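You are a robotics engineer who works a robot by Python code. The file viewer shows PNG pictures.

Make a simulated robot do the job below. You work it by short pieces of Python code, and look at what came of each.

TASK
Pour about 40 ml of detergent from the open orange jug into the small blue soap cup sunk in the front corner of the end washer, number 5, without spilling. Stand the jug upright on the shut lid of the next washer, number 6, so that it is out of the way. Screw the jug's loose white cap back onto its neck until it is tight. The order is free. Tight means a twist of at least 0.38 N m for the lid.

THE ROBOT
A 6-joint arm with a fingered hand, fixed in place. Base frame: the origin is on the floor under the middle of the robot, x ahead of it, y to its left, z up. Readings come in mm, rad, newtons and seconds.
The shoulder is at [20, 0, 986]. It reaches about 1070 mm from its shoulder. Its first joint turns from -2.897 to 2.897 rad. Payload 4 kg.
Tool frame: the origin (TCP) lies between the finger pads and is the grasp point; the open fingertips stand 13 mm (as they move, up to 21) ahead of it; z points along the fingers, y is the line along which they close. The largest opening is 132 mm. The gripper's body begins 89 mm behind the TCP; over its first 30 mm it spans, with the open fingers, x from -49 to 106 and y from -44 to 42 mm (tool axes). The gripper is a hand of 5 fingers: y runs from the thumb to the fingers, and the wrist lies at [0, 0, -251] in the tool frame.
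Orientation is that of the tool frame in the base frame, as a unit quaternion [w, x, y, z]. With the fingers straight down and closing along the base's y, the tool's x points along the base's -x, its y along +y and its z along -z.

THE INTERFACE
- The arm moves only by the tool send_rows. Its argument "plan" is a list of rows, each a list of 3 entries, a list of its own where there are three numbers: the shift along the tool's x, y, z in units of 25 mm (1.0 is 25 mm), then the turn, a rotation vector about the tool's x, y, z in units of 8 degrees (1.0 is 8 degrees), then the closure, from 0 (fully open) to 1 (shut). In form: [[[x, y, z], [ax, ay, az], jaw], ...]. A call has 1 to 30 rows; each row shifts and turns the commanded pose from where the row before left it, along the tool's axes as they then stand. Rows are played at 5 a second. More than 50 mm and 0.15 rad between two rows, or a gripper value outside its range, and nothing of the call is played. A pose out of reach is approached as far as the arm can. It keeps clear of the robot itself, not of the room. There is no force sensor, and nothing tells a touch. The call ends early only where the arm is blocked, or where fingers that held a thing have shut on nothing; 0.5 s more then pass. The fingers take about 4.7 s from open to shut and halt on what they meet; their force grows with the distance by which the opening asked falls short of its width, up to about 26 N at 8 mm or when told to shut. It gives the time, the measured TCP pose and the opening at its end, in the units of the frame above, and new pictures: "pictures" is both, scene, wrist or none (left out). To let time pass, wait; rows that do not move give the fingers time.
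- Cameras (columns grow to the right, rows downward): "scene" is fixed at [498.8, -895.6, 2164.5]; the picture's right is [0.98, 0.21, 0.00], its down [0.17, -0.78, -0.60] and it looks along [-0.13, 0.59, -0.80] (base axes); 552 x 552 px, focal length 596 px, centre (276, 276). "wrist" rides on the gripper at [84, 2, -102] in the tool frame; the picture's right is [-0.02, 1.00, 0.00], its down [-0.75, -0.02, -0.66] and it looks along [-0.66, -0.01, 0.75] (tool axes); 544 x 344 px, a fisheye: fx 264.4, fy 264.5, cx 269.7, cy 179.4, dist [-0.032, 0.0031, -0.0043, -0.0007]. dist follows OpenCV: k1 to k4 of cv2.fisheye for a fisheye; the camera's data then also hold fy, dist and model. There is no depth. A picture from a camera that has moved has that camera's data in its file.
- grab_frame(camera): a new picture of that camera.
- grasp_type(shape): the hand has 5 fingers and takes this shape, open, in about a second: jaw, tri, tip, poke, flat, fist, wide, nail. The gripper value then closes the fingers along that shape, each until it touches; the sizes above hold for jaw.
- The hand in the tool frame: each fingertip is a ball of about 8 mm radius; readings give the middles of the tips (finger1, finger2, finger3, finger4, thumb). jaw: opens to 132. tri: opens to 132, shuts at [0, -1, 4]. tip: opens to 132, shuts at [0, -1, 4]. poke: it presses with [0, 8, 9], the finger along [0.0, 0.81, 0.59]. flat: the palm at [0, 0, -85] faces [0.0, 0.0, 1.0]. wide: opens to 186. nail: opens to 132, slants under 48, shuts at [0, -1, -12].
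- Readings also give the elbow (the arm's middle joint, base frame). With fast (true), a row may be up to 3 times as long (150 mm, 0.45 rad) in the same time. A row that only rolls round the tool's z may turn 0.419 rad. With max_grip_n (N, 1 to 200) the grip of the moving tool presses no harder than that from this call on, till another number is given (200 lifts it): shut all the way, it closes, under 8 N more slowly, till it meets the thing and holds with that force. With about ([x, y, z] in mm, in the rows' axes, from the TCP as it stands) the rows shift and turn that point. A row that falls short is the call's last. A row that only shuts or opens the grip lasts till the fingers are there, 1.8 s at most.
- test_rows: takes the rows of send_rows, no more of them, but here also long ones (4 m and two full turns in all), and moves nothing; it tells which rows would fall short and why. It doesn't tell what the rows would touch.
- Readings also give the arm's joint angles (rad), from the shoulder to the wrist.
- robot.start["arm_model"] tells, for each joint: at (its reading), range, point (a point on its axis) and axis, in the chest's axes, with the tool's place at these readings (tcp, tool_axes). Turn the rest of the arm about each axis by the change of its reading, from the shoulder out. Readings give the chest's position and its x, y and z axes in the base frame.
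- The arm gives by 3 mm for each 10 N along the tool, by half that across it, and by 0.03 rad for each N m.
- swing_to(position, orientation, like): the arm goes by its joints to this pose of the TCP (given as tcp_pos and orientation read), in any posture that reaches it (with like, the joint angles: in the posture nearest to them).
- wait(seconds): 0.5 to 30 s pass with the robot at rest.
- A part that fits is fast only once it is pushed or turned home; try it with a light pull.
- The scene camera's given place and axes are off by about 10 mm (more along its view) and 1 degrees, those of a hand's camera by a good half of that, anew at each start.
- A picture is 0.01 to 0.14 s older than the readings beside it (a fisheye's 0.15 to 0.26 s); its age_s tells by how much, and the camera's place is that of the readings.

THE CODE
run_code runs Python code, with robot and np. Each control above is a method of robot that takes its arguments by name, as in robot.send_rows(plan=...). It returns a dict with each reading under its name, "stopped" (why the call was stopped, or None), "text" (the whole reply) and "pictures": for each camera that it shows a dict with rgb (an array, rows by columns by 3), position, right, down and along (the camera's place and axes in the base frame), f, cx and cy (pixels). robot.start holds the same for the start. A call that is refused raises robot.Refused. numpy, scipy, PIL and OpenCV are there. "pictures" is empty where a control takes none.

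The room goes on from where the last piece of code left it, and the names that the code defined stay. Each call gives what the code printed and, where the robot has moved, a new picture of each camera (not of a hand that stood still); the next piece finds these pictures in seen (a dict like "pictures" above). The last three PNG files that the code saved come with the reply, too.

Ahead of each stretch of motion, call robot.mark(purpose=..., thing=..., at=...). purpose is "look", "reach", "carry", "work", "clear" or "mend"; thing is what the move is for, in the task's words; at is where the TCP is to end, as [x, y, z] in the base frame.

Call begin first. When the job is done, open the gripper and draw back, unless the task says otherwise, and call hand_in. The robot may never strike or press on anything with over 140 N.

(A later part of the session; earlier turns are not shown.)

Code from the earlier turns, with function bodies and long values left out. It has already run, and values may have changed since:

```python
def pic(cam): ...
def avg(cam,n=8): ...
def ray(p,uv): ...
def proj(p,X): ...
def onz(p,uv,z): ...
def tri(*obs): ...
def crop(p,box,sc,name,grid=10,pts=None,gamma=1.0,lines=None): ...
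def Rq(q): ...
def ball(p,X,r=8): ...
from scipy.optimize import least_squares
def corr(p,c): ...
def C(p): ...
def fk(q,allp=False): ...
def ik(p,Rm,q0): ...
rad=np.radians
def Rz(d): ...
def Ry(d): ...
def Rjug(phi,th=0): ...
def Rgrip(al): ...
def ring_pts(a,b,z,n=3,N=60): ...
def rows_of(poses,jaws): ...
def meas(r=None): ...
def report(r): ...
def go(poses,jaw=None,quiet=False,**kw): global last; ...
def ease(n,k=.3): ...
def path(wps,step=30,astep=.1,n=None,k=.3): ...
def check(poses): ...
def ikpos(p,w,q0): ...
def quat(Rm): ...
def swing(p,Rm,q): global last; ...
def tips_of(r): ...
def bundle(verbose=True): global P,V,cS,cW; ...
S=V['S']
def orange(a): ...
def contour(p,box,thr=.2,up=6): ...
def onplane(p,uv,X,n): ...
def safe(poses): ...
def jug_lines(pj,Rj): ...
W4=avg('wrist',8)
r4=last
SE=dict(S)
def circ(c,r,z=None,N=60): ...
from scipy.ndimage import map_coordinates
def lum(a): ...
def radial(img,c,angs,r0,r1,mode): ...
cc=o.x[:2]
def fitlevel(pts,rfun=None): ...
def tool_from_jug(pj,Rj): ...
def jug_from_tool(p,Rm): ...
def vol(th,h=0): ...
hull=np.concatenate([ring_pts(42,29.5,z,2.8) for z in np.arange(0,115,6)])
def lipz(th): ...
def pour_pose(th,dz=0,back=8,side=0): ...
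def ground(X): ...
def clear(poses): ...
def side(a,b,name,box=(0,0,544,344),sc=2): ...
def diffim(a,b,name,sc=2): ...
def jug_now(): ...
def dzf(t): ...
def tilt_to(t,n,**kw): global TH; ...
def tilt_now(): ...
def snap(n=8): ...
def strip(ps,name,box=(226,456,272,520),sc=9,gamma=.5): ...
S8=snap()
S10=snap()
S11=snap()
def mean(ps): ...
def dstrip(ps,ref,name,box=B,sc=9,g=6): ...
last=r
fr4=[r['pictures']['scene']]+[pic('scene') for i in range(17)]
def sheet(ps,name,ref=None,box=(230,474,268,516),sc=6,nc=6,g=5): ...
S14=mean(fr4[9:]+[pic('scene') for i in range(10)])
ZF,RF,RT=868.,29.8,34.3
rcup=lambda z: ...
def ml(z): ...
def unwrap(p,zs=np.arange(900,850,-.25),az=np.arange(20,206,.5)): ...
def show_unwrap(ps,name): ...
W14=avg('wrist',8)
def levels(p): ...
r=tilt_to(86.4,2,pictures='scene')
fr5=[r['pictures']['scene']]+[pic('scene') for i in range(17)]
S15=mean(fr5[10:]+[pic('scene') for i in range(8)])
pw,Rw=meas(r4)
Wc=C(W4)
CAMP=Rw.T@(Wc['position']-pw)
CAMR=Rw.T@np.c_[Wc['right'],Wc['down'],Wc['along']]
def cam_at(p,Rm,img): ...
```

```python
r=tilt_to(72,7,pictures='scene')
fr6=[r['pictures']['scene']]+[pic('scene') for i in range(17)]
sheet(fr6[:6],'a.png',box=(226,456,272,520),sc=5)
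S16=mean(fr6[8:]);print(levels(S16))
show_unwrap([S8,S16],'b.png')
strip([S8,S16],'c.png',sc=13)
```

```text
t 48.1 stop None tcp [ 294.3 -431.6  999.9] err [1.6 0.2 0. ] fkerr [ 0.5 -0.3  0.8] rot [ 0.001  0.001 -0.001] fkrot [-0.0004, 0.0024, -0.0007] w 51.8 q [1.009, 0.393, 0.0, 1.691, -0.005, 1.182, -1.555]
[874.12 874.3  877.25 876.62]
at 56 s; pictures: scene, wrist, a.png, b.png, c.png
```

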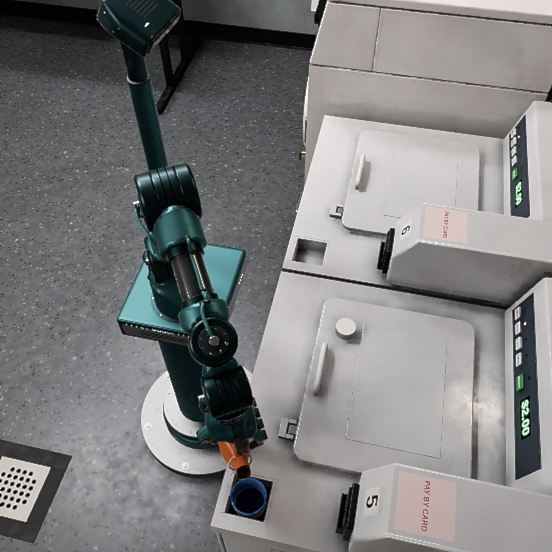

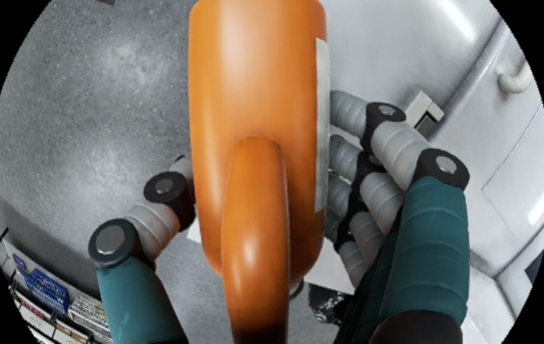

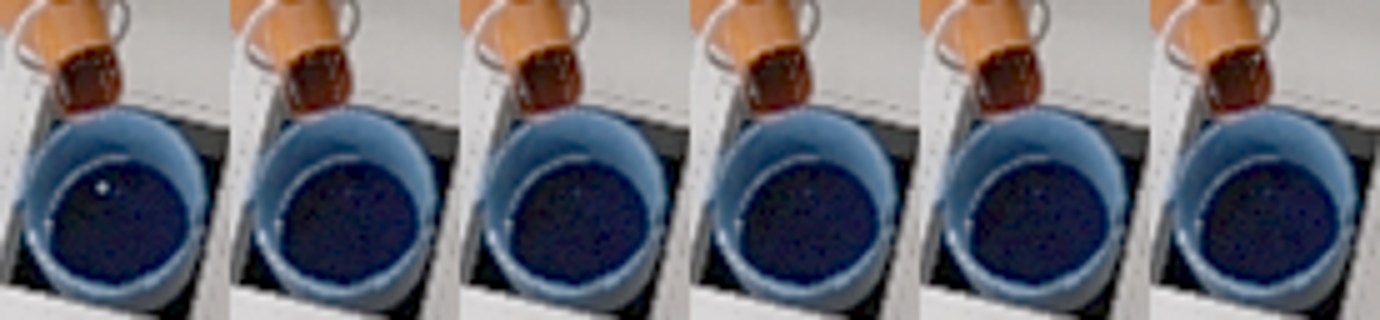

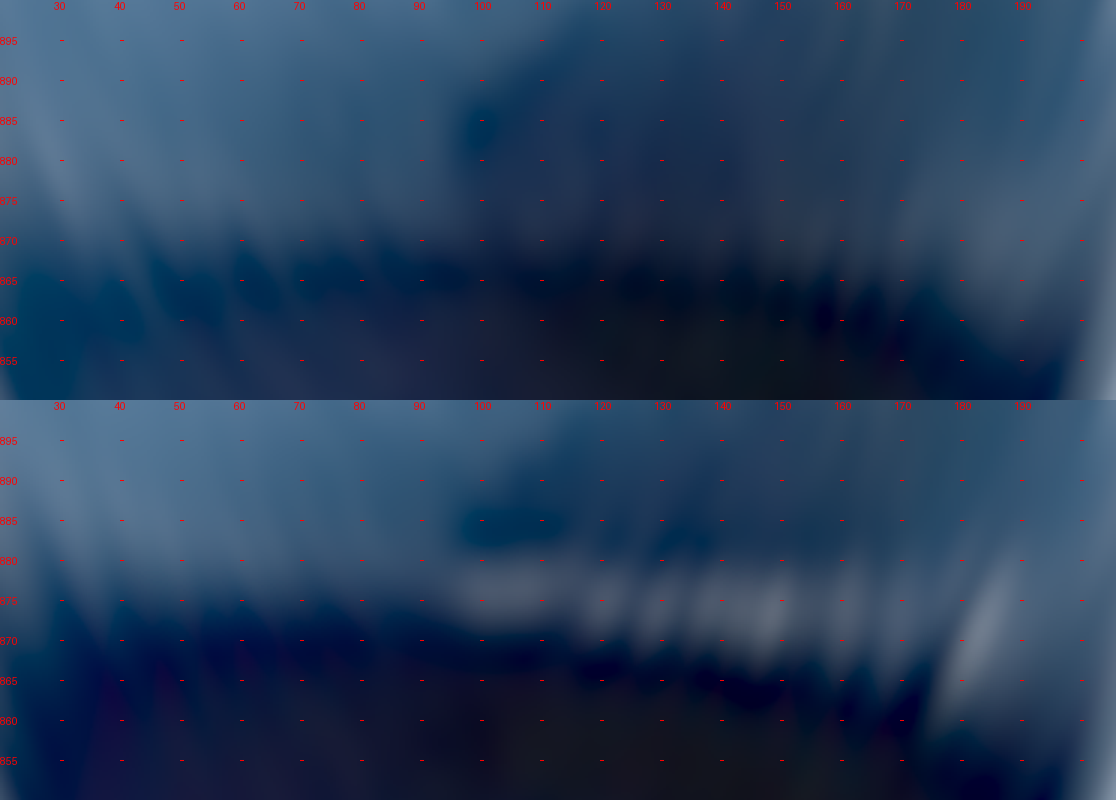

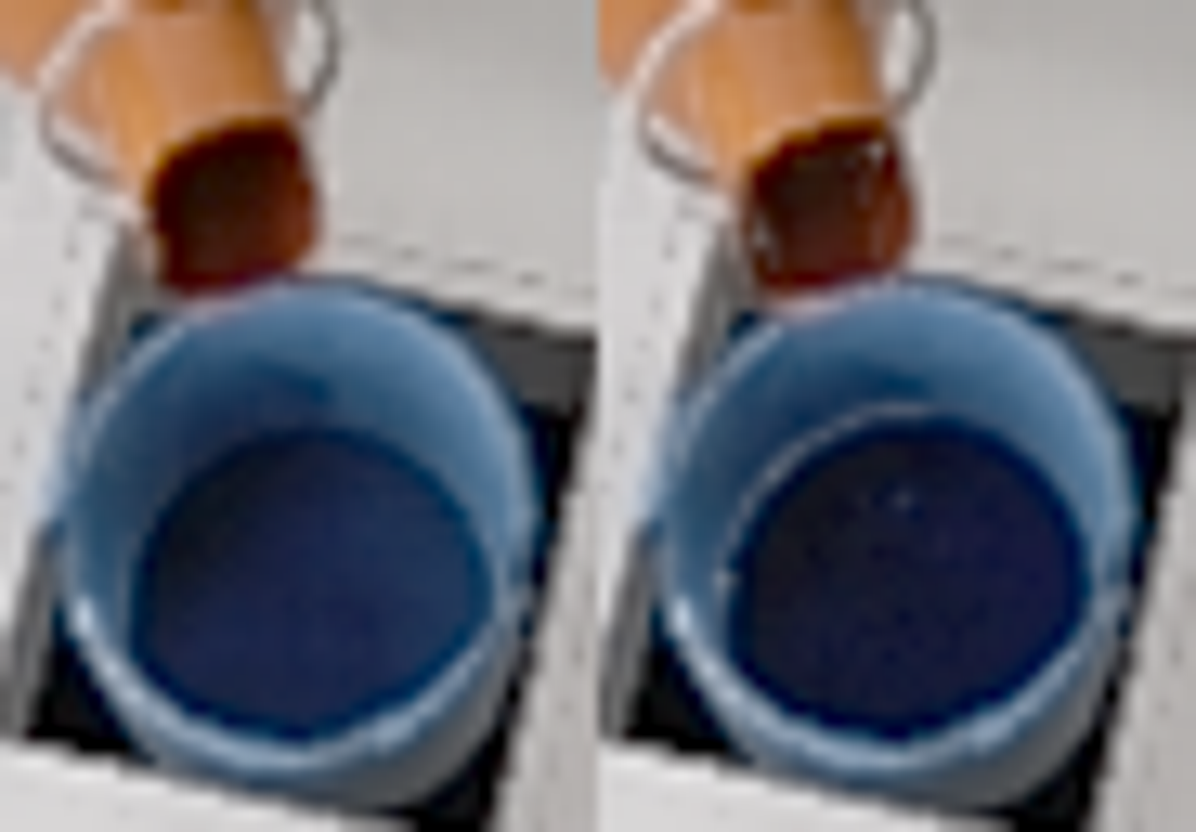

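```python
pl=pour_pose(60,20,-42,110)
pa=path([pour_pose(66,12,0,25),pl],16,.05);clear(pa)
robot.mark(purpose='look',thing='detergent level in the blue soap cup',at=pl[0].round().tolist())
assert min(((hull@jug_from_tool(*x)[1].T+jug_from_tool(*x)[0])[:,2]-ground(hull@jug_from_tool(*x)[1].T+jug_from_tool(*x)[0])).min() for x in pa)>8
go(safe(pa));r17=last
W17=avg('wrist',12);S17=avg('scene',12)
crop(C(W17),(105,85,205,180),12,'a.png',gamma=.6)
crop(C(W17),(105,85,205,180),12,'b.png',gamma=.6,lines=[circ(cc,35.5,918),circ(cc,31,881.7),circ(cc,29.8,868)])
strip([SE,S17],'c.png',box=(220,466,276,526),sc=11);print(levels(S17))
```

```text
[ 295. -431. 1002.] tilt 71.5 lip [ 343. -515. 1003.] gap 21.0 cam [1114.]
[ 300. -430. 1006.] tilt 70.2 lip [ 348. -513. 1010.] gap 20.0 cam [1116.]
[ 308. -428. 1013.] tilt 68.2 lip [ 356. -511. 1020.] gap 20.0 cam [1120.]
[ 320. -426. 1019.] tilt 65.8 lip [ 367. -509. 1030.] gap 23.0 cam [1122.]
[ 333. -424. 1022.] tilt 64.0 lip [ 380. -507. 1036.] gap 25.0 cam [208.]
[ 347. -423. 1025.] tilt 62.8 lip [ 394. -505. 1041.] gap 27.0 cam [209.]
[ 361. -421. 1028.] tilt 62.0 lip [ 408. -503. 1045.] gap 29.0 cam [211.]
[ 376. -420. 1030.] tilt 61.5 lip [ 424. -502. 1048.] gap 30.0 cam [212.]
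[ 391. -419. 1031.] tilt 61.0 lip [ 439. -501. 1050.] gap 19.0 cam [212.]
[ 403. -419. 1032.] tilt 60.5 lip [ 450. -501. 1052.] gap 18.0 cam [212.]
[ 411. -419. 1032.] tilt 60.2 lip [ 458. -500. 1052.] gap 18.0 cam [211.]
[ 414. -419. 1032.] tilt 60.0 lip [ 461. -500. 1053.] gap 18.0 cam [211.]
t 59.8 stop None tcp [ 413.4 -419.8 1031. ] err [-0.4 -0.9 -0.8] fkerr [-0.5 -0.5  0.7] rot [-0.004  0.002 -0.   ] fkrot [-0.0026, 0.0006, 0.0035] w 51.8 q [0.806, 0.391, 0.0, 1.597, 0.033, 1.068, -1.382]
[876.52 879.71 877.28 877.11]
at 60 s; pictures: scene, wrist, a.png, b.png, c.png
```

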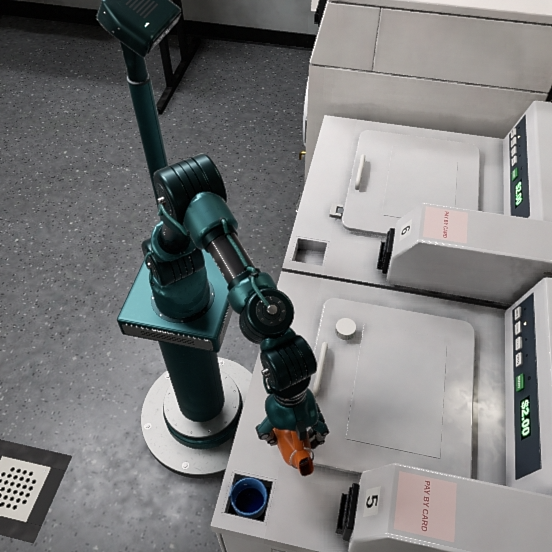

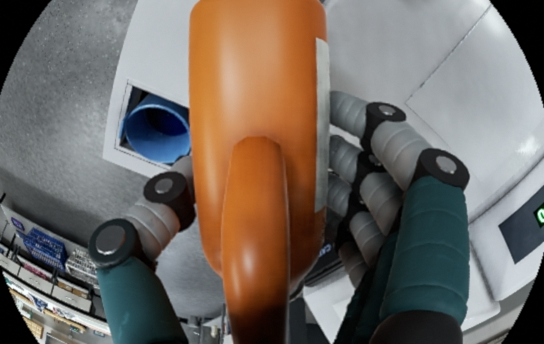

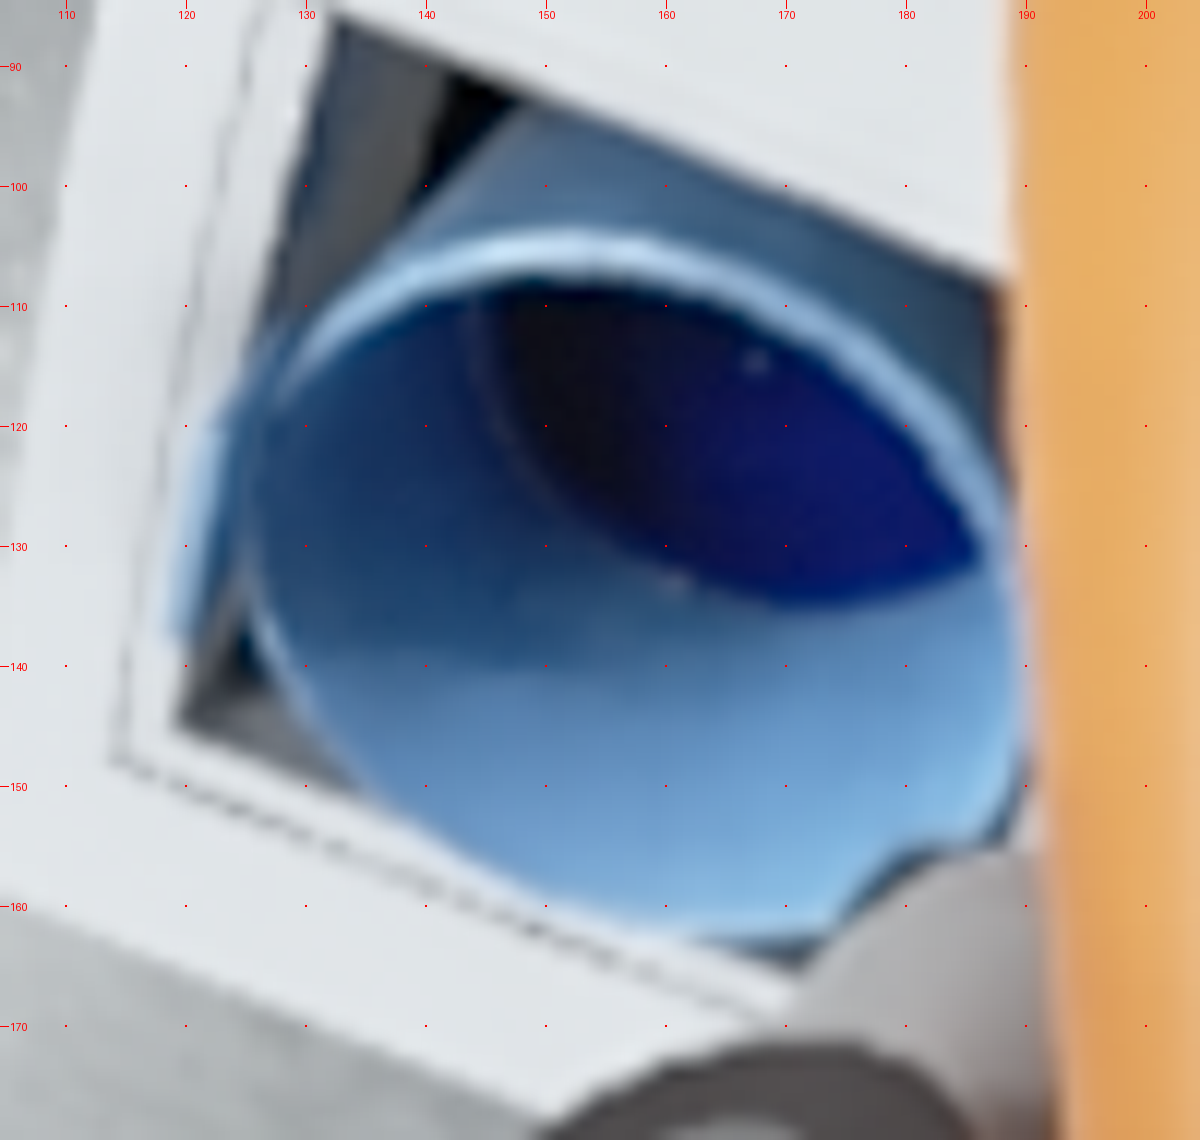

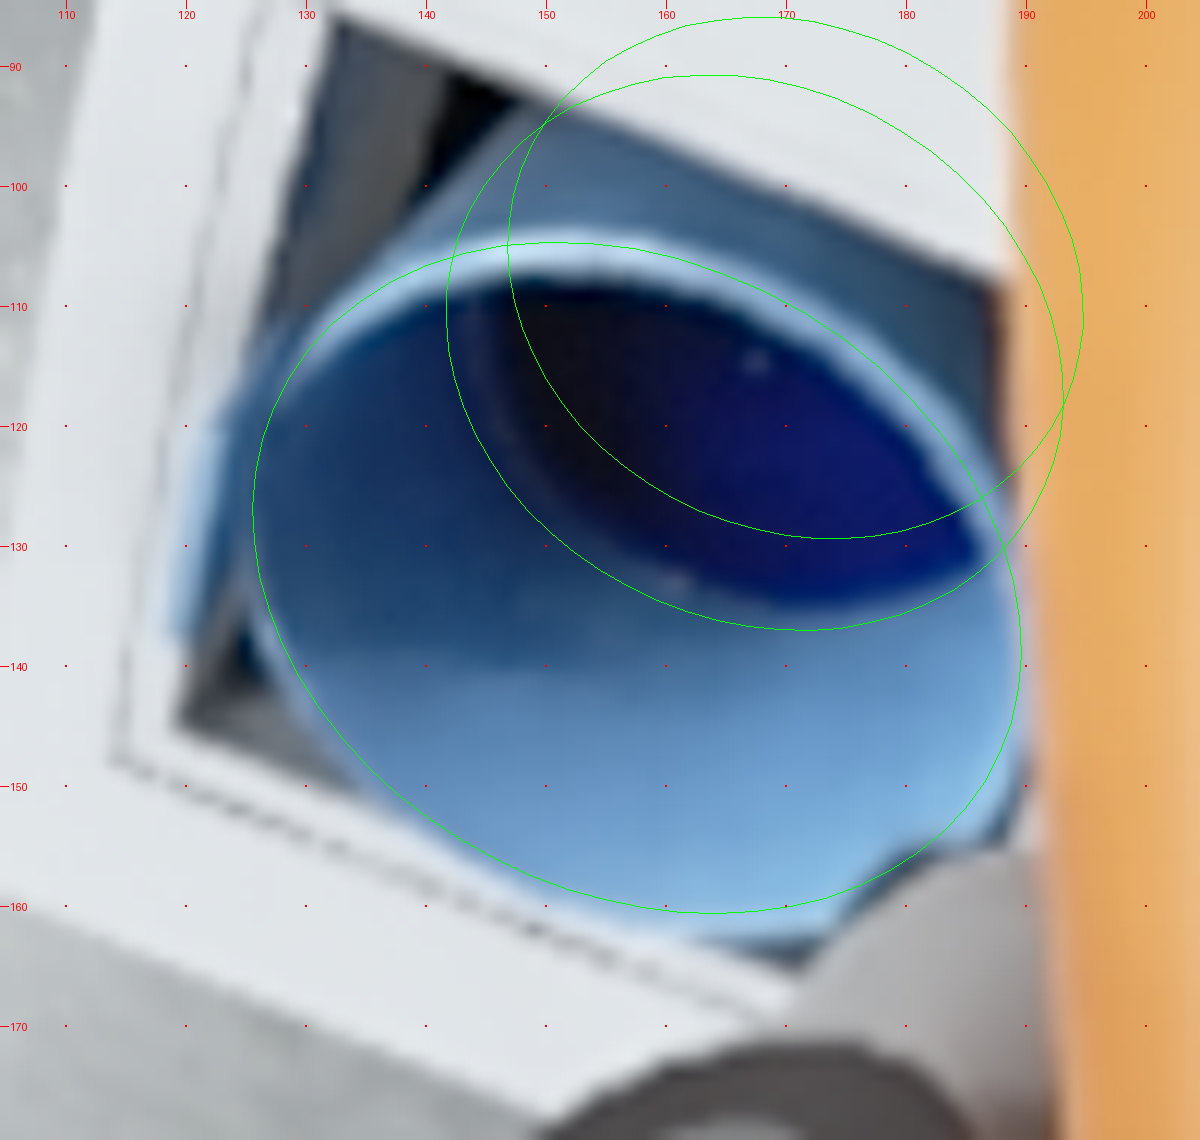

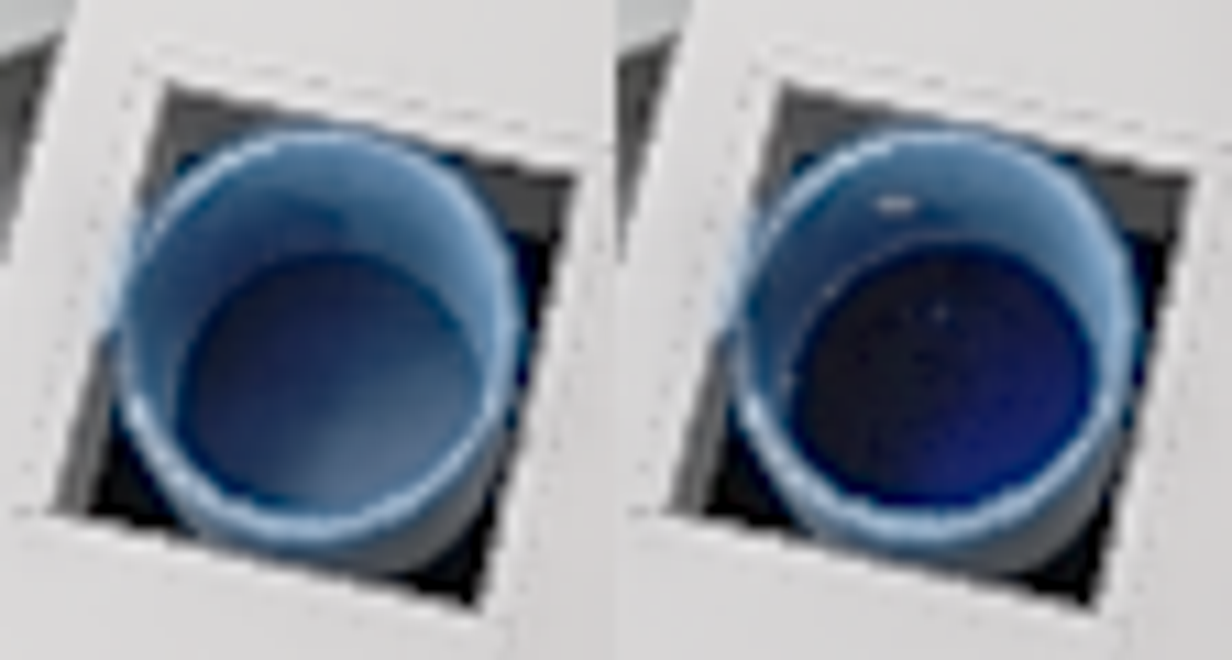

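```python
def edge_pts(p,c,r,z,azs,img,mode,w=3.5):
    out=[];tt=np.arange(-w,w,.05)
    for a in azs:
        d=np.array([np.cos(rad(a)),np.sin(rad(a)),0]);X=np.r_[c,z]+r*d
        u=proj(p,X)[0];tg=proj(p,X+np.cross([0,0,1],d)*.1)[0]-u;tg/=np.linalg.norm(tg);n=np.array([tg[1],-tg[0]])
        if n@(proj(p,X+d)[0]-u)<0:n=-n
        pr=np.mean([map_coordinates(img,[u[1]+tt*n[1]+k*tg[1],u[0]+tt*n[0]+k*tg[0]],order=3) for k in(-1,0,1)],0)
        i=np.argmax(pr) if mode=='max' else np.argmax(np.gradient(pr)*mode)
        out.append(u+tt[i]*n)
    return np.array(out)
def fit_cup(Wp,Sp,z0=877,show=True):
    Wc=C(Wp);Yw=lum(Wp['rgb']);Ys=lum(Sp['rgb']);Ye=lum(SE['rgb'])
    D={}
    D['w_in']=edge_pts(Wc,cc,34.3,918,range(30,140,5),Yw,1,2.2)
    D['w_out']=edge_pts(Wc,cc,36.6,918,range(30,140,5),Yw,-1,2.2)
    D['w_mid']=edge_pts(Wc,cc,36,918,list(range(192,228,4))+list(range(278,296,3))+list(range(335,385,5)),Yw,'max',2)
    D['w_liq']=edge_pts(Wc,cc,rcup(z0),z0,range(185,326,5),Yw,1,3)
    D['s_liq']=edge_pts(S,cc,rcup(z0),z0,range(30,92,4),Ys,1,1.5)
    D['s_liq2']=edge_pts(S,cc,rcup(z0),z0,range(96,205,4),Ys,1,1.8)
    D['s_fl']=edge_pts(S,cc,RF,ZF,range(35,205,4),Ye,1,1.5)
    def rr(p,uvs,z,c): return np.array([np.linalg.norm(onz(p,uv,z)[:2]-c) for uv in uvs])
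    def f(x):
        c=x[:2];return np.r_[rr(Wc,D['w_in'],x[2],c)-(35.55-x[3]),rr(Wc,D['w_out'],x[2],c)-(35.55+x[3]),rr(Wc,D['w_mid'],x[2],c)-35.55]
    o=least_squares(f,[*cc,918,1.5],loss='soft_l1',f_scale=.3);print('rim in wrist',o.x,o.fun.std())
    Wa=dict(Wc);Wa['position']=Wc['position']+np.r_[cc,918]-o.x[:3]
    for nm,p in (('w_liq',Wa),('s_liq',S),('s_liq2',S),('s_fl',S)):
        print(nm,[(z,round(float(np.median(rr(p,D[nm],z,cc))),2),round(float(rr(p,D[nm],z,cc).std()),2)) for z in (range(864,875,2) if nm=='s_fl' else range(int(z0)-5,int(z0)+6,2))])
    if show: crop(Wa,(105,85,205,180),12,'a.png',gamma=.6,pts=np.concatenate([[onz(Wa,uv,900) for uv in D[k]] for k in D if k[0]=='w']))
    return D,Wa
D,Wa=fit_cup(W17,S17)
for uv in [(132.3,85.3),(119,145)]: print(onz(Wa,uv,914))
# recess floor line and the cup's outer wall, seen beside the cup
for uv in [(141.7,90.5),(140.3,95),(139,100)]: print('floor',onplane(Wa,uv,np.array([onz(Wa,(132.3,85.3),914)[0],0,0]),np.array([1,0,0.])))
for uv in [(148,93.2),(143,97.7),(137,103.7)]:
    o,d=ray(Wa,uv);t=np.linspace(150,400,2000);X=o+t[:,None]*d;rr_=np.linalg.norm(X[:,:2]-cc,axis=1);i=np.argmin(rr_-.09*X[:,2]);print('wall',X[i,2],rr_[i])
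```

```text
rim in wrist [ 346.299 -518.837  923.25     1.592] 0.6990691178928199
w_liq [(872, 33.88, 1.7), (874, 32.24, 1.43), (876, 30.7, 1.15), (878, 28.97, 0.92), (880, 27.52, 0.8), (882, 26.02, 0.89)]
s_liq [(872, 31.74, 0.18), (874, 31.36, 0.12), (876, 30.95, 0.21), (878, 30.49, 0.34), (880, 30.07, 0.49), (882, 29.67, 0.65)]
s_liq2 [(872, 30.01, 1.44), (874, 29.38, 1.53), (876, 28.82, 1.64), (878, 28.4, 1.76), (880, 28.02, 1.9), (882, 27.49, 2.06)]
s_fl [(864, 31.49, 0.84), (866, 30.98, 0.82), (868, 30.5, 0.85), (870, 29.85, 0.91), (872, 29.21, 1.0), (874, 28.61, 1.11)]
[ 306.22  -479.434  914.   ]
[ 305.541 -558.543  914.   ]
floor [ 306.22  -510.042  872.013]
floor [ 306.22  -515.935  872.588]
floor [ 306.22  -523.252  872.218]
wall 874.8858421192939 33.1176242968852
wall 886.8695647598437 34.648866698159374
wall 900.9969527611361 36.07229905975651
at 60 s; pictures: a.png
```

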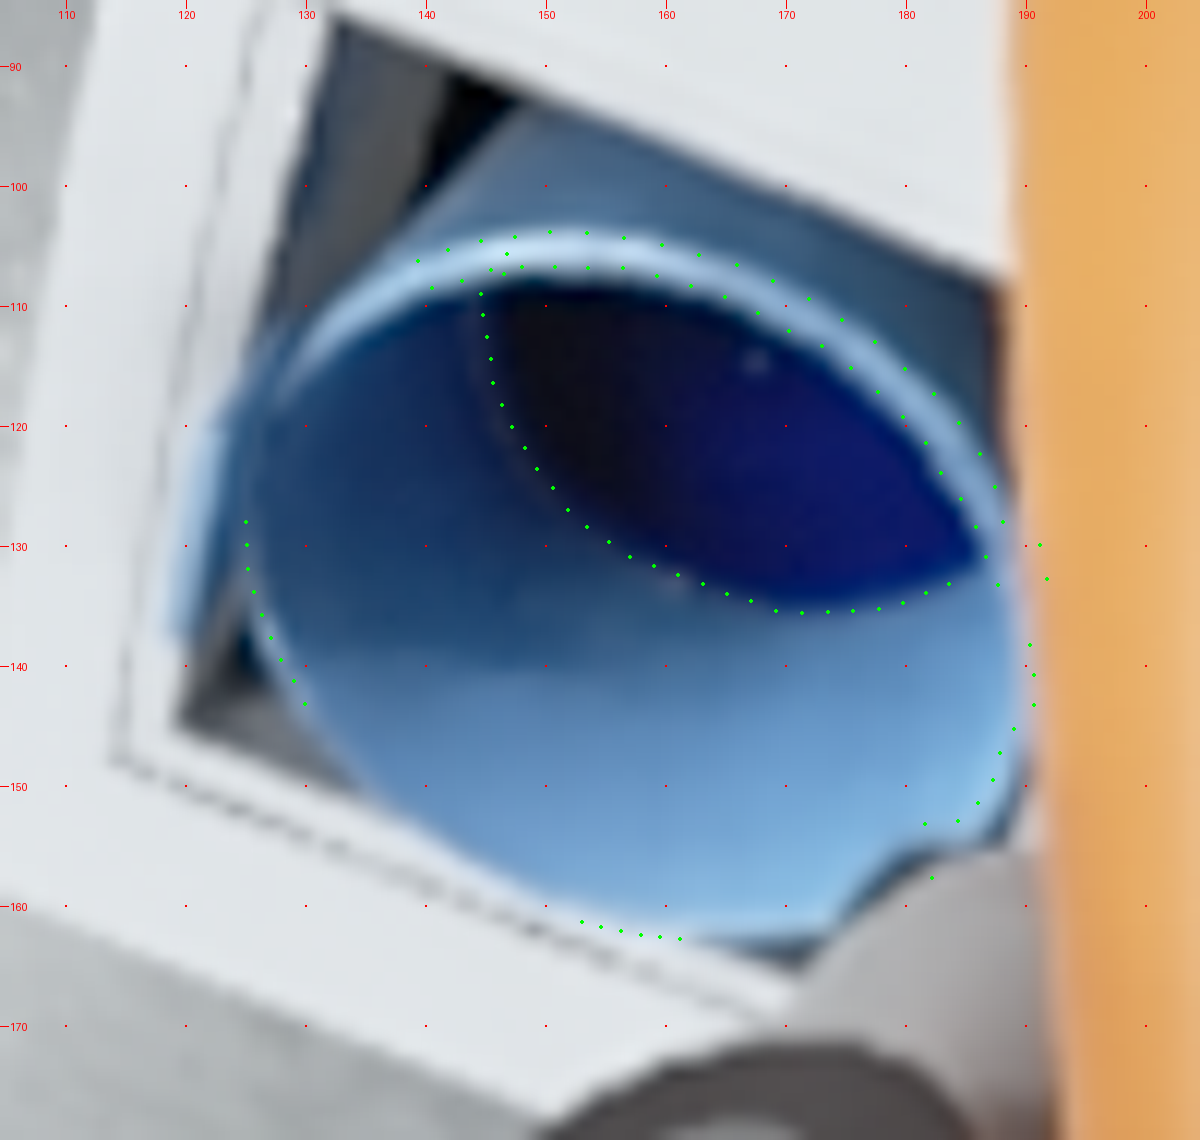

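```python
Wc=C(W17);Yw=lum(W17['rgb'])
def line_edge(img,a,b,mode,n=12,w=2.5):
    a=np.array(a,float);b=np.array(b,float);t=(b-a)/np.linalg.norm(b-a);nn=np.array([t[1],-t[0]]);tt=np.arange(-w,w,.05);out=[]
    for u in np.linspace(a,b,n):
        pr=map_coordinates(img,[u[1]+tt*nn[1],u[0]+tt*nn[0]],order=3);out.append(u+tt[np.argmax(abs(np.gradient(pr)))]*nn)
    return np.array(out)
for z in (913,914,915,916): print(z,[onz(Wc,uv,z).round(1) for uv in [(132.3,85.3),(119,145)]])
e=line_edge(Yw,(131.5,88),(127,106),0);print('xm edge',np.array([onz(Wc,uv,914.5) for uv in e])[:,0].mean())
xm=np.array([onz(Wc,uv,914.5) for uv in e])[:,0].mean()
e=line_edge(Yw,(136,87),(185,107),0);print('yp edge',np.array([onz(Wc,uv,914.5) for uv in e])[:,1].mean())
e=line_edge(Yw,(121,146),(132,150),0);print('ym edge',np.array([onz(Wc,uv,914.5) for uv in e])[:,1].mean())
e=line_edge(Yw,(141.3,92),(139.3,98.5),0,6,1.8);print('floor',[onplane(Wc,uv,np.array([xm,0,0]),np.array([1,0,0.]))[2].round(1) for uv in e])
def rr(p,uvs,z,c): return np.array([np.linalg.norm(onz(p,uv,z)[:2]-c) for uv in uvs])
wm=D['w_mid'][:15];wr=np.array([[189.8,136],[190,140],[189.5,144]])
for zr in (918,919,920,921):
    o=least_squares(lambda x:np.r_[rr(Wc,D['w_in'][3:],zr,x[:2])-x[2]+x[3],rr(Wc,D['w_out'][3:],zr,x[:2])-x[2]-x[3],rr(Wc,wm,zr,x[:2])-x[2]],[*cc,36,1.4],loss='soft_l1',f_scale=.3)
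    c=o.x[:2];print('rim',zr,o.x,o.fun.std().round(2))
    ws=[]
    for uv in line_edge(Yw,(146.5,94.3),(138,102.5),0,8,2):
        oo,d=ray(Wc,uv);t=np.linspace(150,400,2000);X=oo+t[:,None]*d;r_=np.linalg.norm(X[:,:2]-c,axis=1);i=np.argmin(r_-.1*X[:,2]);ws.append((X[i,2],r_[i]))
    ws=np.array(ws);print('  wall',ws.mean(0),np.polyfit(ws[:,0],ws[:,1],1)[0].round(3),((o.x[2]+o.x[3]-ws[:,1].mean())/(zr-ws[:,0].mean())).round(3))
    print('  liq',[(z,rr(Wc,D['w_liq'][-12:-1],z,c).mean().round(1),rr(Wc,D['w_liq'][:10],z,c).mean().round(1)) for z in (874,876,878,880)])
Ye=lum(SE['rgb'])
e=line_edge(Ye,(265.5,485.8),(269,486.6),0,4,1.5);print('scene floor',[onplane(S,uv,P['rec_xp_yp'],np.array([0,1,0.]))[2].round(1) for uv in e])
e=line_edge(Ye,(228.7,505),(227.5,510),0,4,1.2);print('scene floor',[onplane(S,uv,P['rec_xm_ym'],np.array([1,0,0.]))[2].round(1) for uv in e])
for nm,z in (('s_fl',870),):
    X=np.array([onz(S,uv,z) for uv in D[nm]]);o=least_squares(lambda x:np.hypot(X[:,0]-x[0],X[:,1]-x[1])-x[2],[346,-522,30],loss='soft_l1',f_scale=.3);print(nm,o.x,o.fun.std())
crop(Wc,(135,100,195,145),20,'a.png',gamma=.45,grid=0)
```

```text
913 [array([ 305.5, -480.5,  913. ]), array([ 304.8, -562.1,  913. ])]
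914 [array([ 305.8, -479.8,  914. ]), array([ 305.1, -561. ,  914. ])]
915 [array([ 306.1, -479.1,  915. ]), array([ 305.4, -559.9,  915. ])]
916 [array([ 306.4, -478.4,  916. ]), array([ 305.7, -558.8,  916. ])]
xm edge 305.63144689011614
yp edge -479.3585686758061
ym edge -560.9913320384509
floor [np.float64(869.8), np.float64(869.2), np.float64(870.6), np.float64(871.8), np.float64(871.0), np.float64(870.0)]
rim 918 [ 346.125 -523.898   36.797    1.583] 0.33
  wall [888.149  35.479] 0.069 0.097
  liq [(874, np.float64(32.3), np.float64(30.6)), (876, np.float64(30.8), np.float64(29.6)), (878, np.float64(29.3), np.float64(28.6)), (880, np.float64(27.8), np.float64(27.7))]
rim 919 [ 346.234 -522.982   36.615    1.576] 0.33
  wall [889.288  35.303] 0.069 0.097
  liq [(874, np.float64(33.1), np.float64(31.1)), (876, np.float64(31.5), np.float64(30.1)), (878, np.float64(30.0), np.float64(29.0)), (880, np.float64(28.5), np.float64(28.1))]
rim 920 [ 346.344 -522.066   36.433    1.568] 0.33
  wall [890.428  35.126] 0.069 0.097
  liq [(874, np.float64(33.9), np.float64(31.6)), (876, np.float64(32.3), np.float64(30.5)), (878, np.float64(30.8), np.float64(29.5)), (880, np.float64(29.3), np.float64(28.5))]
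rim 921 [ 346.453 -521.15    36.25     1.56 ] 0.32
  wall [891.605  34.953] 0.069 0.097
  liq [(874, np.float64(34.6), np.float64(32.2)), (876, np.float64(33.1), np.float64(31.1)), (878, np.float64(31.5), np.float64(30.0)), (880, np.float64(30.0), np.float64(29.0))]
scene floor [np.float64(864.2), np.float64(871.3), np.float64(872.6), np.float64(869.2)]
scene floor [np.float64(866.3), np.float64(867.2), np.float64(865.2), np.float64(868.2)]
s_fl [ 345.848 -522.046   29.944] 0.9052553919801901
at 60 s; pictures: a.png
```

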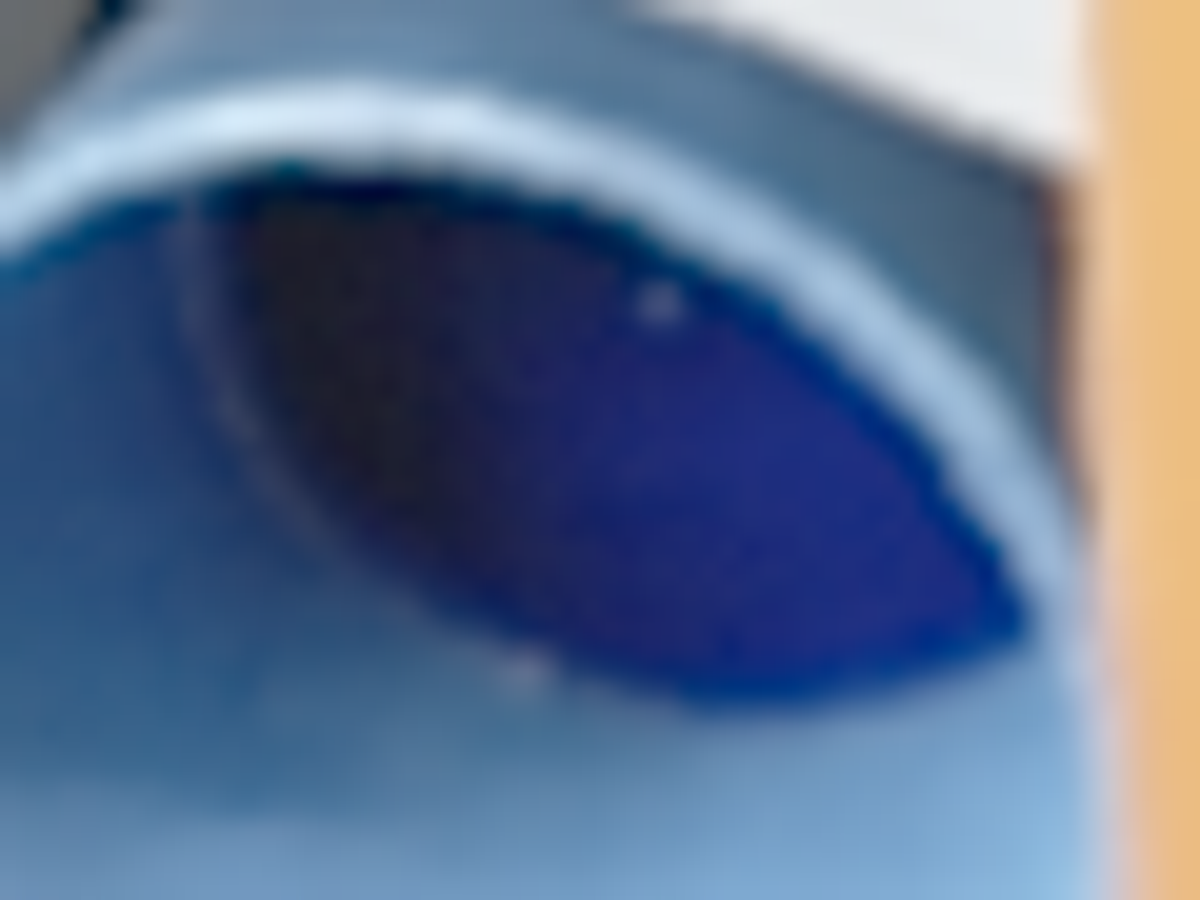

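```python
robot.mark(purpose='work',thing='pour detergent from the orange jug into the blue soap cup',at=pour_pose(86)[0].round().tolist())
pa=path([pour_pose(66,12,2,22),pour_pose(73),pour_pose(79),pour_pose(84.5)],16,.04);clear(pa)
def mingap(pa):
    g=[]
    for x in pa:
        pj,Rj=jug_from_tool(*x);X=hull@Rj.T+pj;g.append((X[:,2]-ground(X)).min())
    return min(g)
assert mingap(pa)>8
r=go(safe(pa),pictures='scene');TH=84.5;print(tilt_now())
fr7=[r['pictures']['scene']]+[pic('scene') for i in range(5)]
sheet(fr7,'a.png')
for p in fr7: print(levels(p))
```

```text
[ 411. -419. 1032.] tilt 60.1 lip [ 458. -500. 1052.] gap 18.0 cam [211.]
[ 406. -419. 1032.] tilt 60.3 lip [ 453. -501. 1052.] gap 18.0 cam [212.]
[ 397. -419. 1031.] tilt 60.7 lip [ 444. -501. 1051.] gap 18.0 cam [212.]
[ 386. -420. 1031.] tilt 61.1 lip [ 434. -502. 1050.] gap 22.0 cam [212.]
[ 373. -421. 1030.] tilt 61.6 lip [ 421. -502. 1048.] gap 31.0 cam [212.]
[ 359. -421. 1028.] tilt 62.2 lip [ 406. -504. 1045.] gap 29.0 cam [211.]
[ 344. -423. 1026.] tilt 62.9 lip [ 392. -505. 1042.] gap 28.0 cam [210.]
[ 331. -424. 1023.] tilt 63.9 lip [ 379. -506. 1037.] gap 26.0 cam [209.]
[ 320. -425. 1020.] tilt 65.1 lip [ 368. -508. 1032.] gap 24.0 cam [1122.]
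[ 311. -427. 1016.] tilt 66.9 lip [ 359. -510. 1026.] gap 22.0 cam [1121.]
[ 301. -429. 1010.] tilt 69.0 lip [ 349. -512. 1016.] gap 20.0 cam [1118.]
[ 294. -431. 1003.] tilt 71.3 lip [ 343. -514. 1004.] gap 21.0 cam [1114.]
[ 293. -432.  998.] tilt 73.6 lip [ 341. -515.  996.] gap 20.0 cam [1113.]
[ 293. -432.  995.] tilt 75.8 lip [ 341. -515.  989.] gap 19.0 cam [1113.]
[ 293. -432.  993.] tilt 78.0 lip [ 341. -515.  983.] gap 20.0 cam [1113.]
[ 293. -433.  990.] tilt 79.9 lip [ 341. -515.  978.] gap 19.0 cam [1113.]
[ 293. -433.  988.] tilt 81.4 lip [ 341. -515.  973.] gap 18.0 cam [1113.]
[ 293. -433.  986.] tilt 82.7 lip [ 341. -515.  969.] gap 17.0 cam [1113.]
[ 294. -433.  985.] tilt 83.6 lip [ 341. -515.  966.] gap 16.0 cam [1112.]
[ 294. -434.  984.] tilt 84.2 lip [ 341. -515.  965.] gap 16.0 cam [1112.]
[ 294. -434.  984.] tilt 84.5 lip [ 341. -515.  964.] gap 16.0 cam [1112.]
t 64.4 stop None tcp [ 294.2 -435.2  984.1] err [ 0.4 -1.5  0.1] fkerr [ 0.6 -0.8  0.3] rot [-0.002 -0.    -0.004] fkrot [-0.0018, 0.0002, -0.0024] w 51.9 q [1.014, 0.531, 0.0, 1.541, -0.026, 1.41, -1.541]
84.51363841903533
[882.71 883.87 877.54 876.87]
[883.46 884.18 877.54 877.46]
[883.37 884.53 877.61 877.26]
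[883.16 884.51 877.49 877.32]
[886.78 885.67 877.53 877.44]
[886.3  885.51 877.5  877.32]
at 67 s; pictures: scene, wrist, a.png
```

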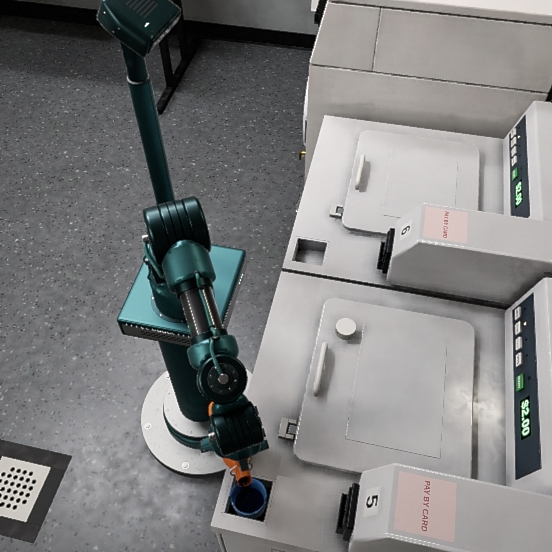

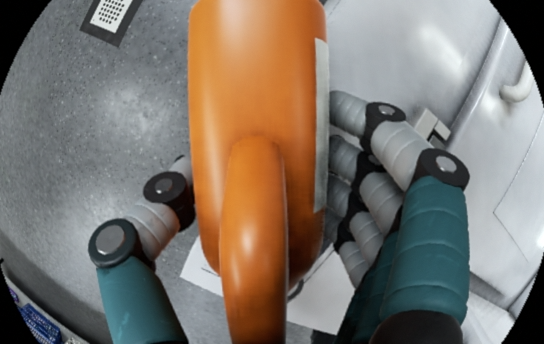

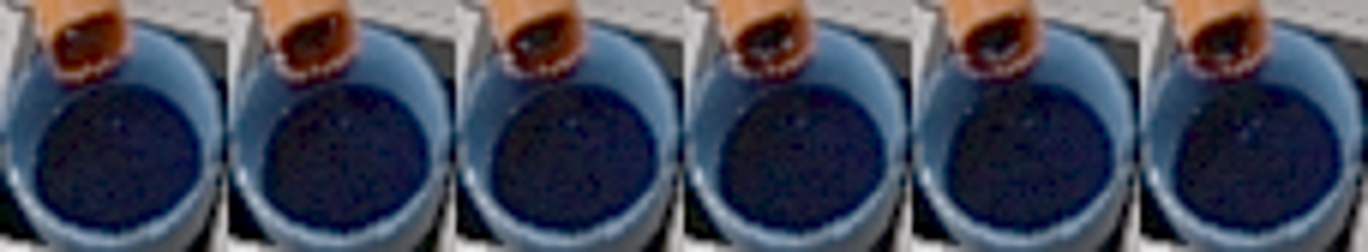

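```python
def lev(p):
    zs=np.arange(895,868,-.15);y=lum(unwrap(p,zs,np.arange(45,85,1.))).mean(1);g=-np.gradient(y);w=np.clip(g-g.max()*.6,0,None);return float((w@zs)/w.sum())
fr8=[];r=tilt_to(86.6,3,pictures='scene',quiet=True);fr8.append(r['pictures']['scene'])
while True:
    l=lev(fr8[-1]);print(last['clock'],round(tilt_now(),2),round(l,2))
    if l>880.5 or TH>=88.3: break
    r=tilt_to(TH+.35,2,pictures='scene',quiet=True);fr8.append(r['pictures']['scene'])
for i in range(12):
    fr8.append(pic('scene'));l=lev(fr8[-1]);print(round(l,2))
    if l>883.2:
        tilt_to(78,4);break
sheet(fr8,'a.png')
```

```text
67.5 86.57 877.55
68.6 87.04 878.15
69.9 87.43 879.63
70.8 87.49 881.02
881.11
882.28
882.24
882.69
883.55
t 74.6 stop None tcp [ 291.8 -432.8  992.7] err [-1.1 -0.6  0.1] fkerr [-0.1 -0.4  0.7] rot [ 0.002  0.002 -0.002] fkrot [-0.0001, 0.0036, -0.0006] w 51.9 q [1.011, 0.457, 0.0, 1.62, -0.009, 1.295, -1.553]
at 75 s; pictures: scene, wrist, a.png
```

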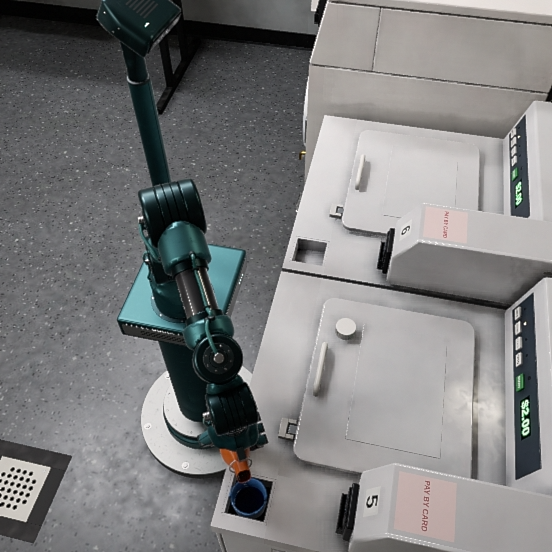

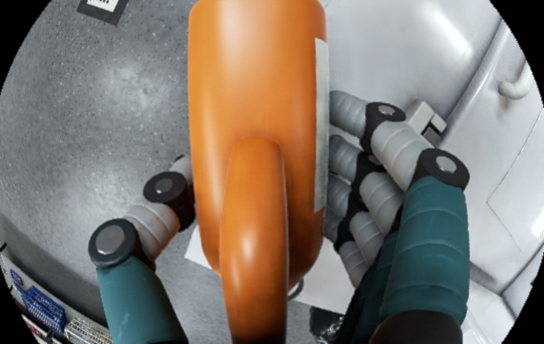

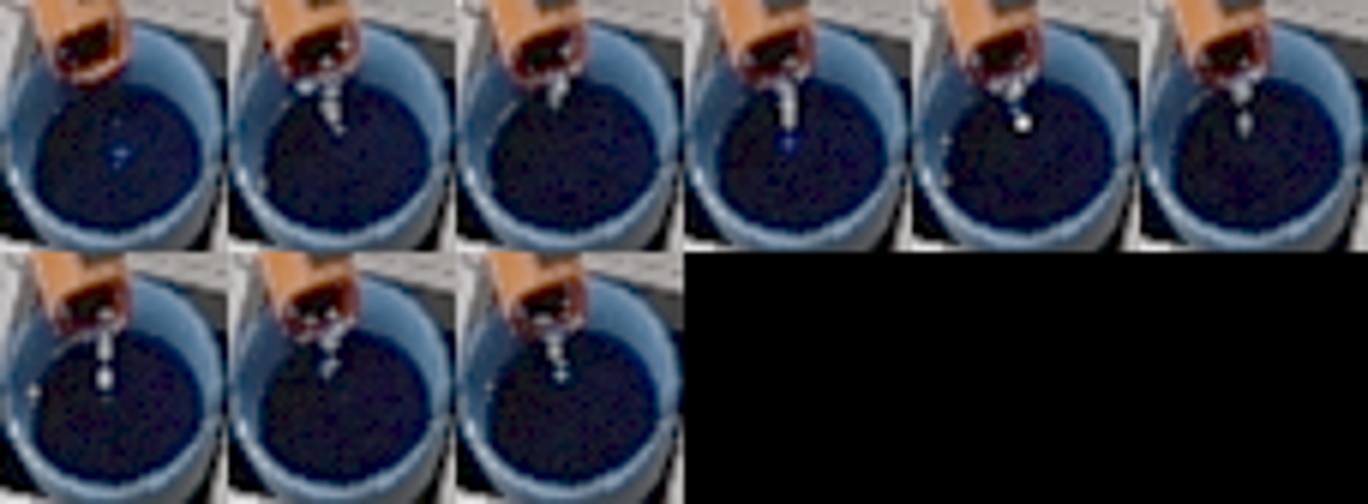

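```python
fr9=[pic('scene') for i in range(6)]
print([round(lev(p),2) for p in fr9]);S18=mean(fr9[1:]);print(levels(S18),levels(S10))
strip([S10,S18],'a.png',sc=13);show_unwrap([S10,S18],'b.png')
```

```text
[883.55, 883.44, 883.67, 883.45, 883.76, 883.7]
[882.26 885.16 883.74 883.49] [884.85 882.81 870.94 870.47]
at 80 s; pictures: a.png, b.png
```

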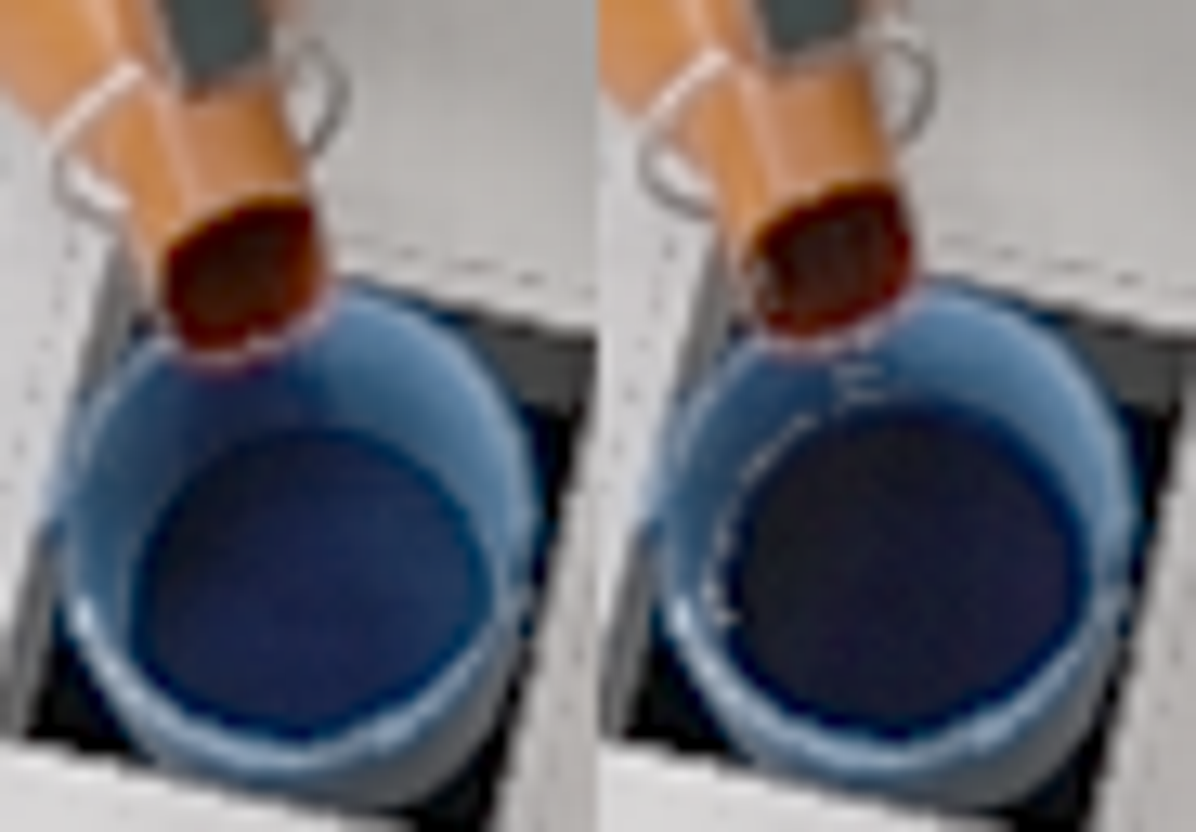

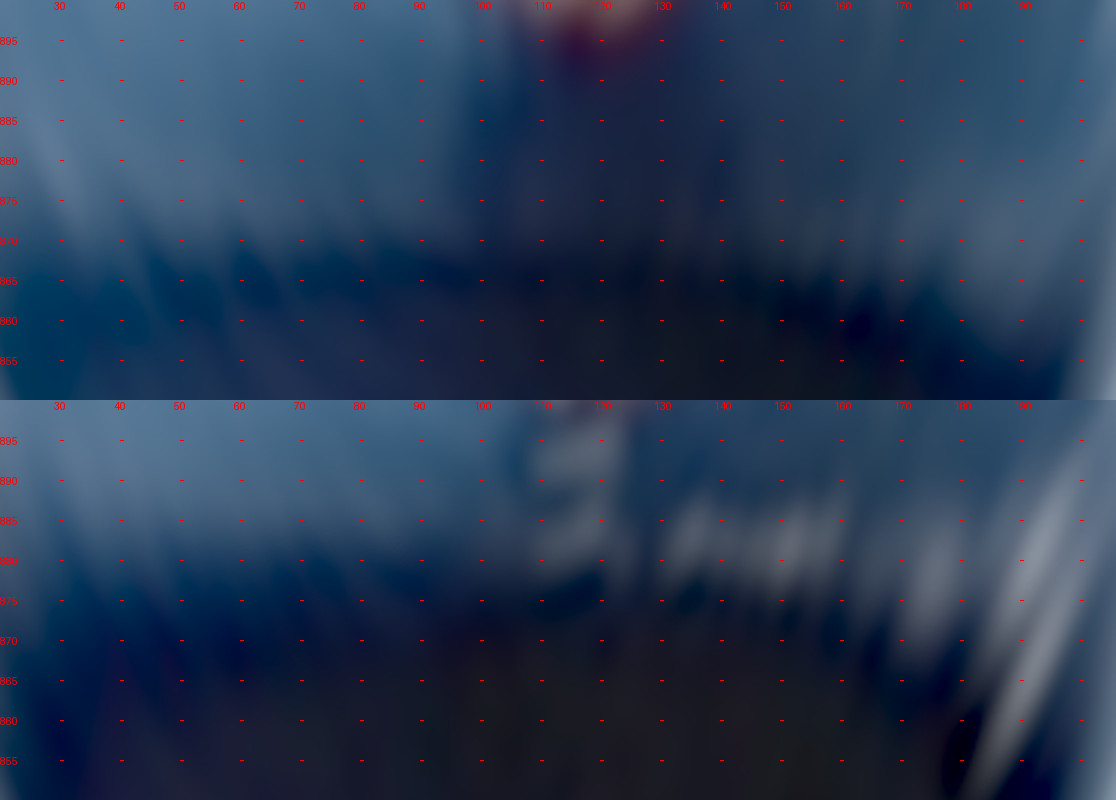

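```python
J6=np.array([570,335,928.]);PH6=205
robot.mark(purpose='carry',thing='orange jug to the lid of washer 6',at=tool_from_jug(J6,Rjug(PH6))[0].round().tolist())
pa=path([pour_pose(70,2,-8,0),pour_pose(60,8,-18,10),pour_pose(50,26,-10,115)],18,.05);clear(pa)
assert mingap(pa)>8
go(safe(pa));r19=last
W19=avg('wrist',8);S19=avg('scene',8);print(levels(S19))
c2=np.array([346.3,-522.1])
crop(C(W19),(105,65,205,170),10,'a.png',gamma=.6,lines=[circ(c2,36.4,920),circ(c2,31.6,885.2)])
side(SE,S19,'b.png',box=(205,440,295,540),sc=7)
```

```text
[ 293. -433.  993.] tilt 77.6 lip [ 341. -516.  984.] gap 20.0 cam [1113.]
[ 294. -435.  994.] tilt 76.8 lip [ 342. -518.  987.] gap 20.0 cam [1114.]
[ 295. -438.  996.] tilt 75.4 lip [ 343. -521.  991.] gap 20.0 cam [1114.]
[ 297. -441.  999.] tilt 73.6 lip [ 345. -524.  997.] gap 19.0 cam [1114.]
[ 300. -444. 1002.] tilt 71.3 lip [ 348. -528. 1004.] gap 18.0 cam [1114.]
[ 303. -447. 1006.] tilt 68.5 lip [ 351. -530. 1013.] gap 16.0 cam [1114.]
[ 306. -449. 1011.] tilt 65.6 lip [ 354. -531. 1022.] gap 16.0 cam [1114.]
[ 310. -450. 1015.] tilt 62.9 lip [ 358. -532. 1031.] gap 17.0 cam [1113.]
[ 315. -451. 1019.] tilt 60.3 lip [ 362. -532. 1039.] gap 19.0 cam [1113.]
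[ 322. -449. 1023.] tilt 58.2 lip [ 369. -530. 1047.] gap 21.0 cam [1113.]
[ 332. -445. 1027.] tilt 56.4 lip [ 379. -525. 1054.] gap 24.0 cam [1114.]
[ 345. -437. 1031.] tilt 54.9 lip [ 391. -517. 1061.] gap 27.0 cam [201.]
[ 359. -427. 1035.] tilt 53.5 lip [ 405. -506. 1067.] gap 30.0 cam [202.]
[ 374. -417. 1039.] tilt 52.3 lip [ 419. -495. 1072.] gap 31.0 cam [203.]
[ 386. -407. 1041.] tilt 51.4 lip [ 431. -485. 1076.] gap 22.0 cam [204.]
[ 395. -400. 1043.] tilt 50.7 lip [ 440. -478. 1079.] gap 23.0 cam [204.]
[ 401. -395. 1044.] tilt 50.2 lip [ 446. -473. 1081.] gap 24.0 cam [205.]
[ 404. -393. 1045.] tilt 50.0 lip [ 448. -470. 1082.] gap 24.0 cam [205.]
t 85.3 stop None tcp [ 405.1 -394.7 1044.2] err [ 1.2 -1.4 -0.6] fkerr [ 0.8 -0.1  0.3] rot [ 0.004 -0.002  0.003] fkrot [0.005, -0.0003, 0.0018] w 51.9 q [0.745, 0.251, 0.0, 1.798, 0.113, 0.838, -1.386]
[885.09 886.57 883.82 883.72]
at 85 s; pictures: scene, wrist, a.png, b.png
```

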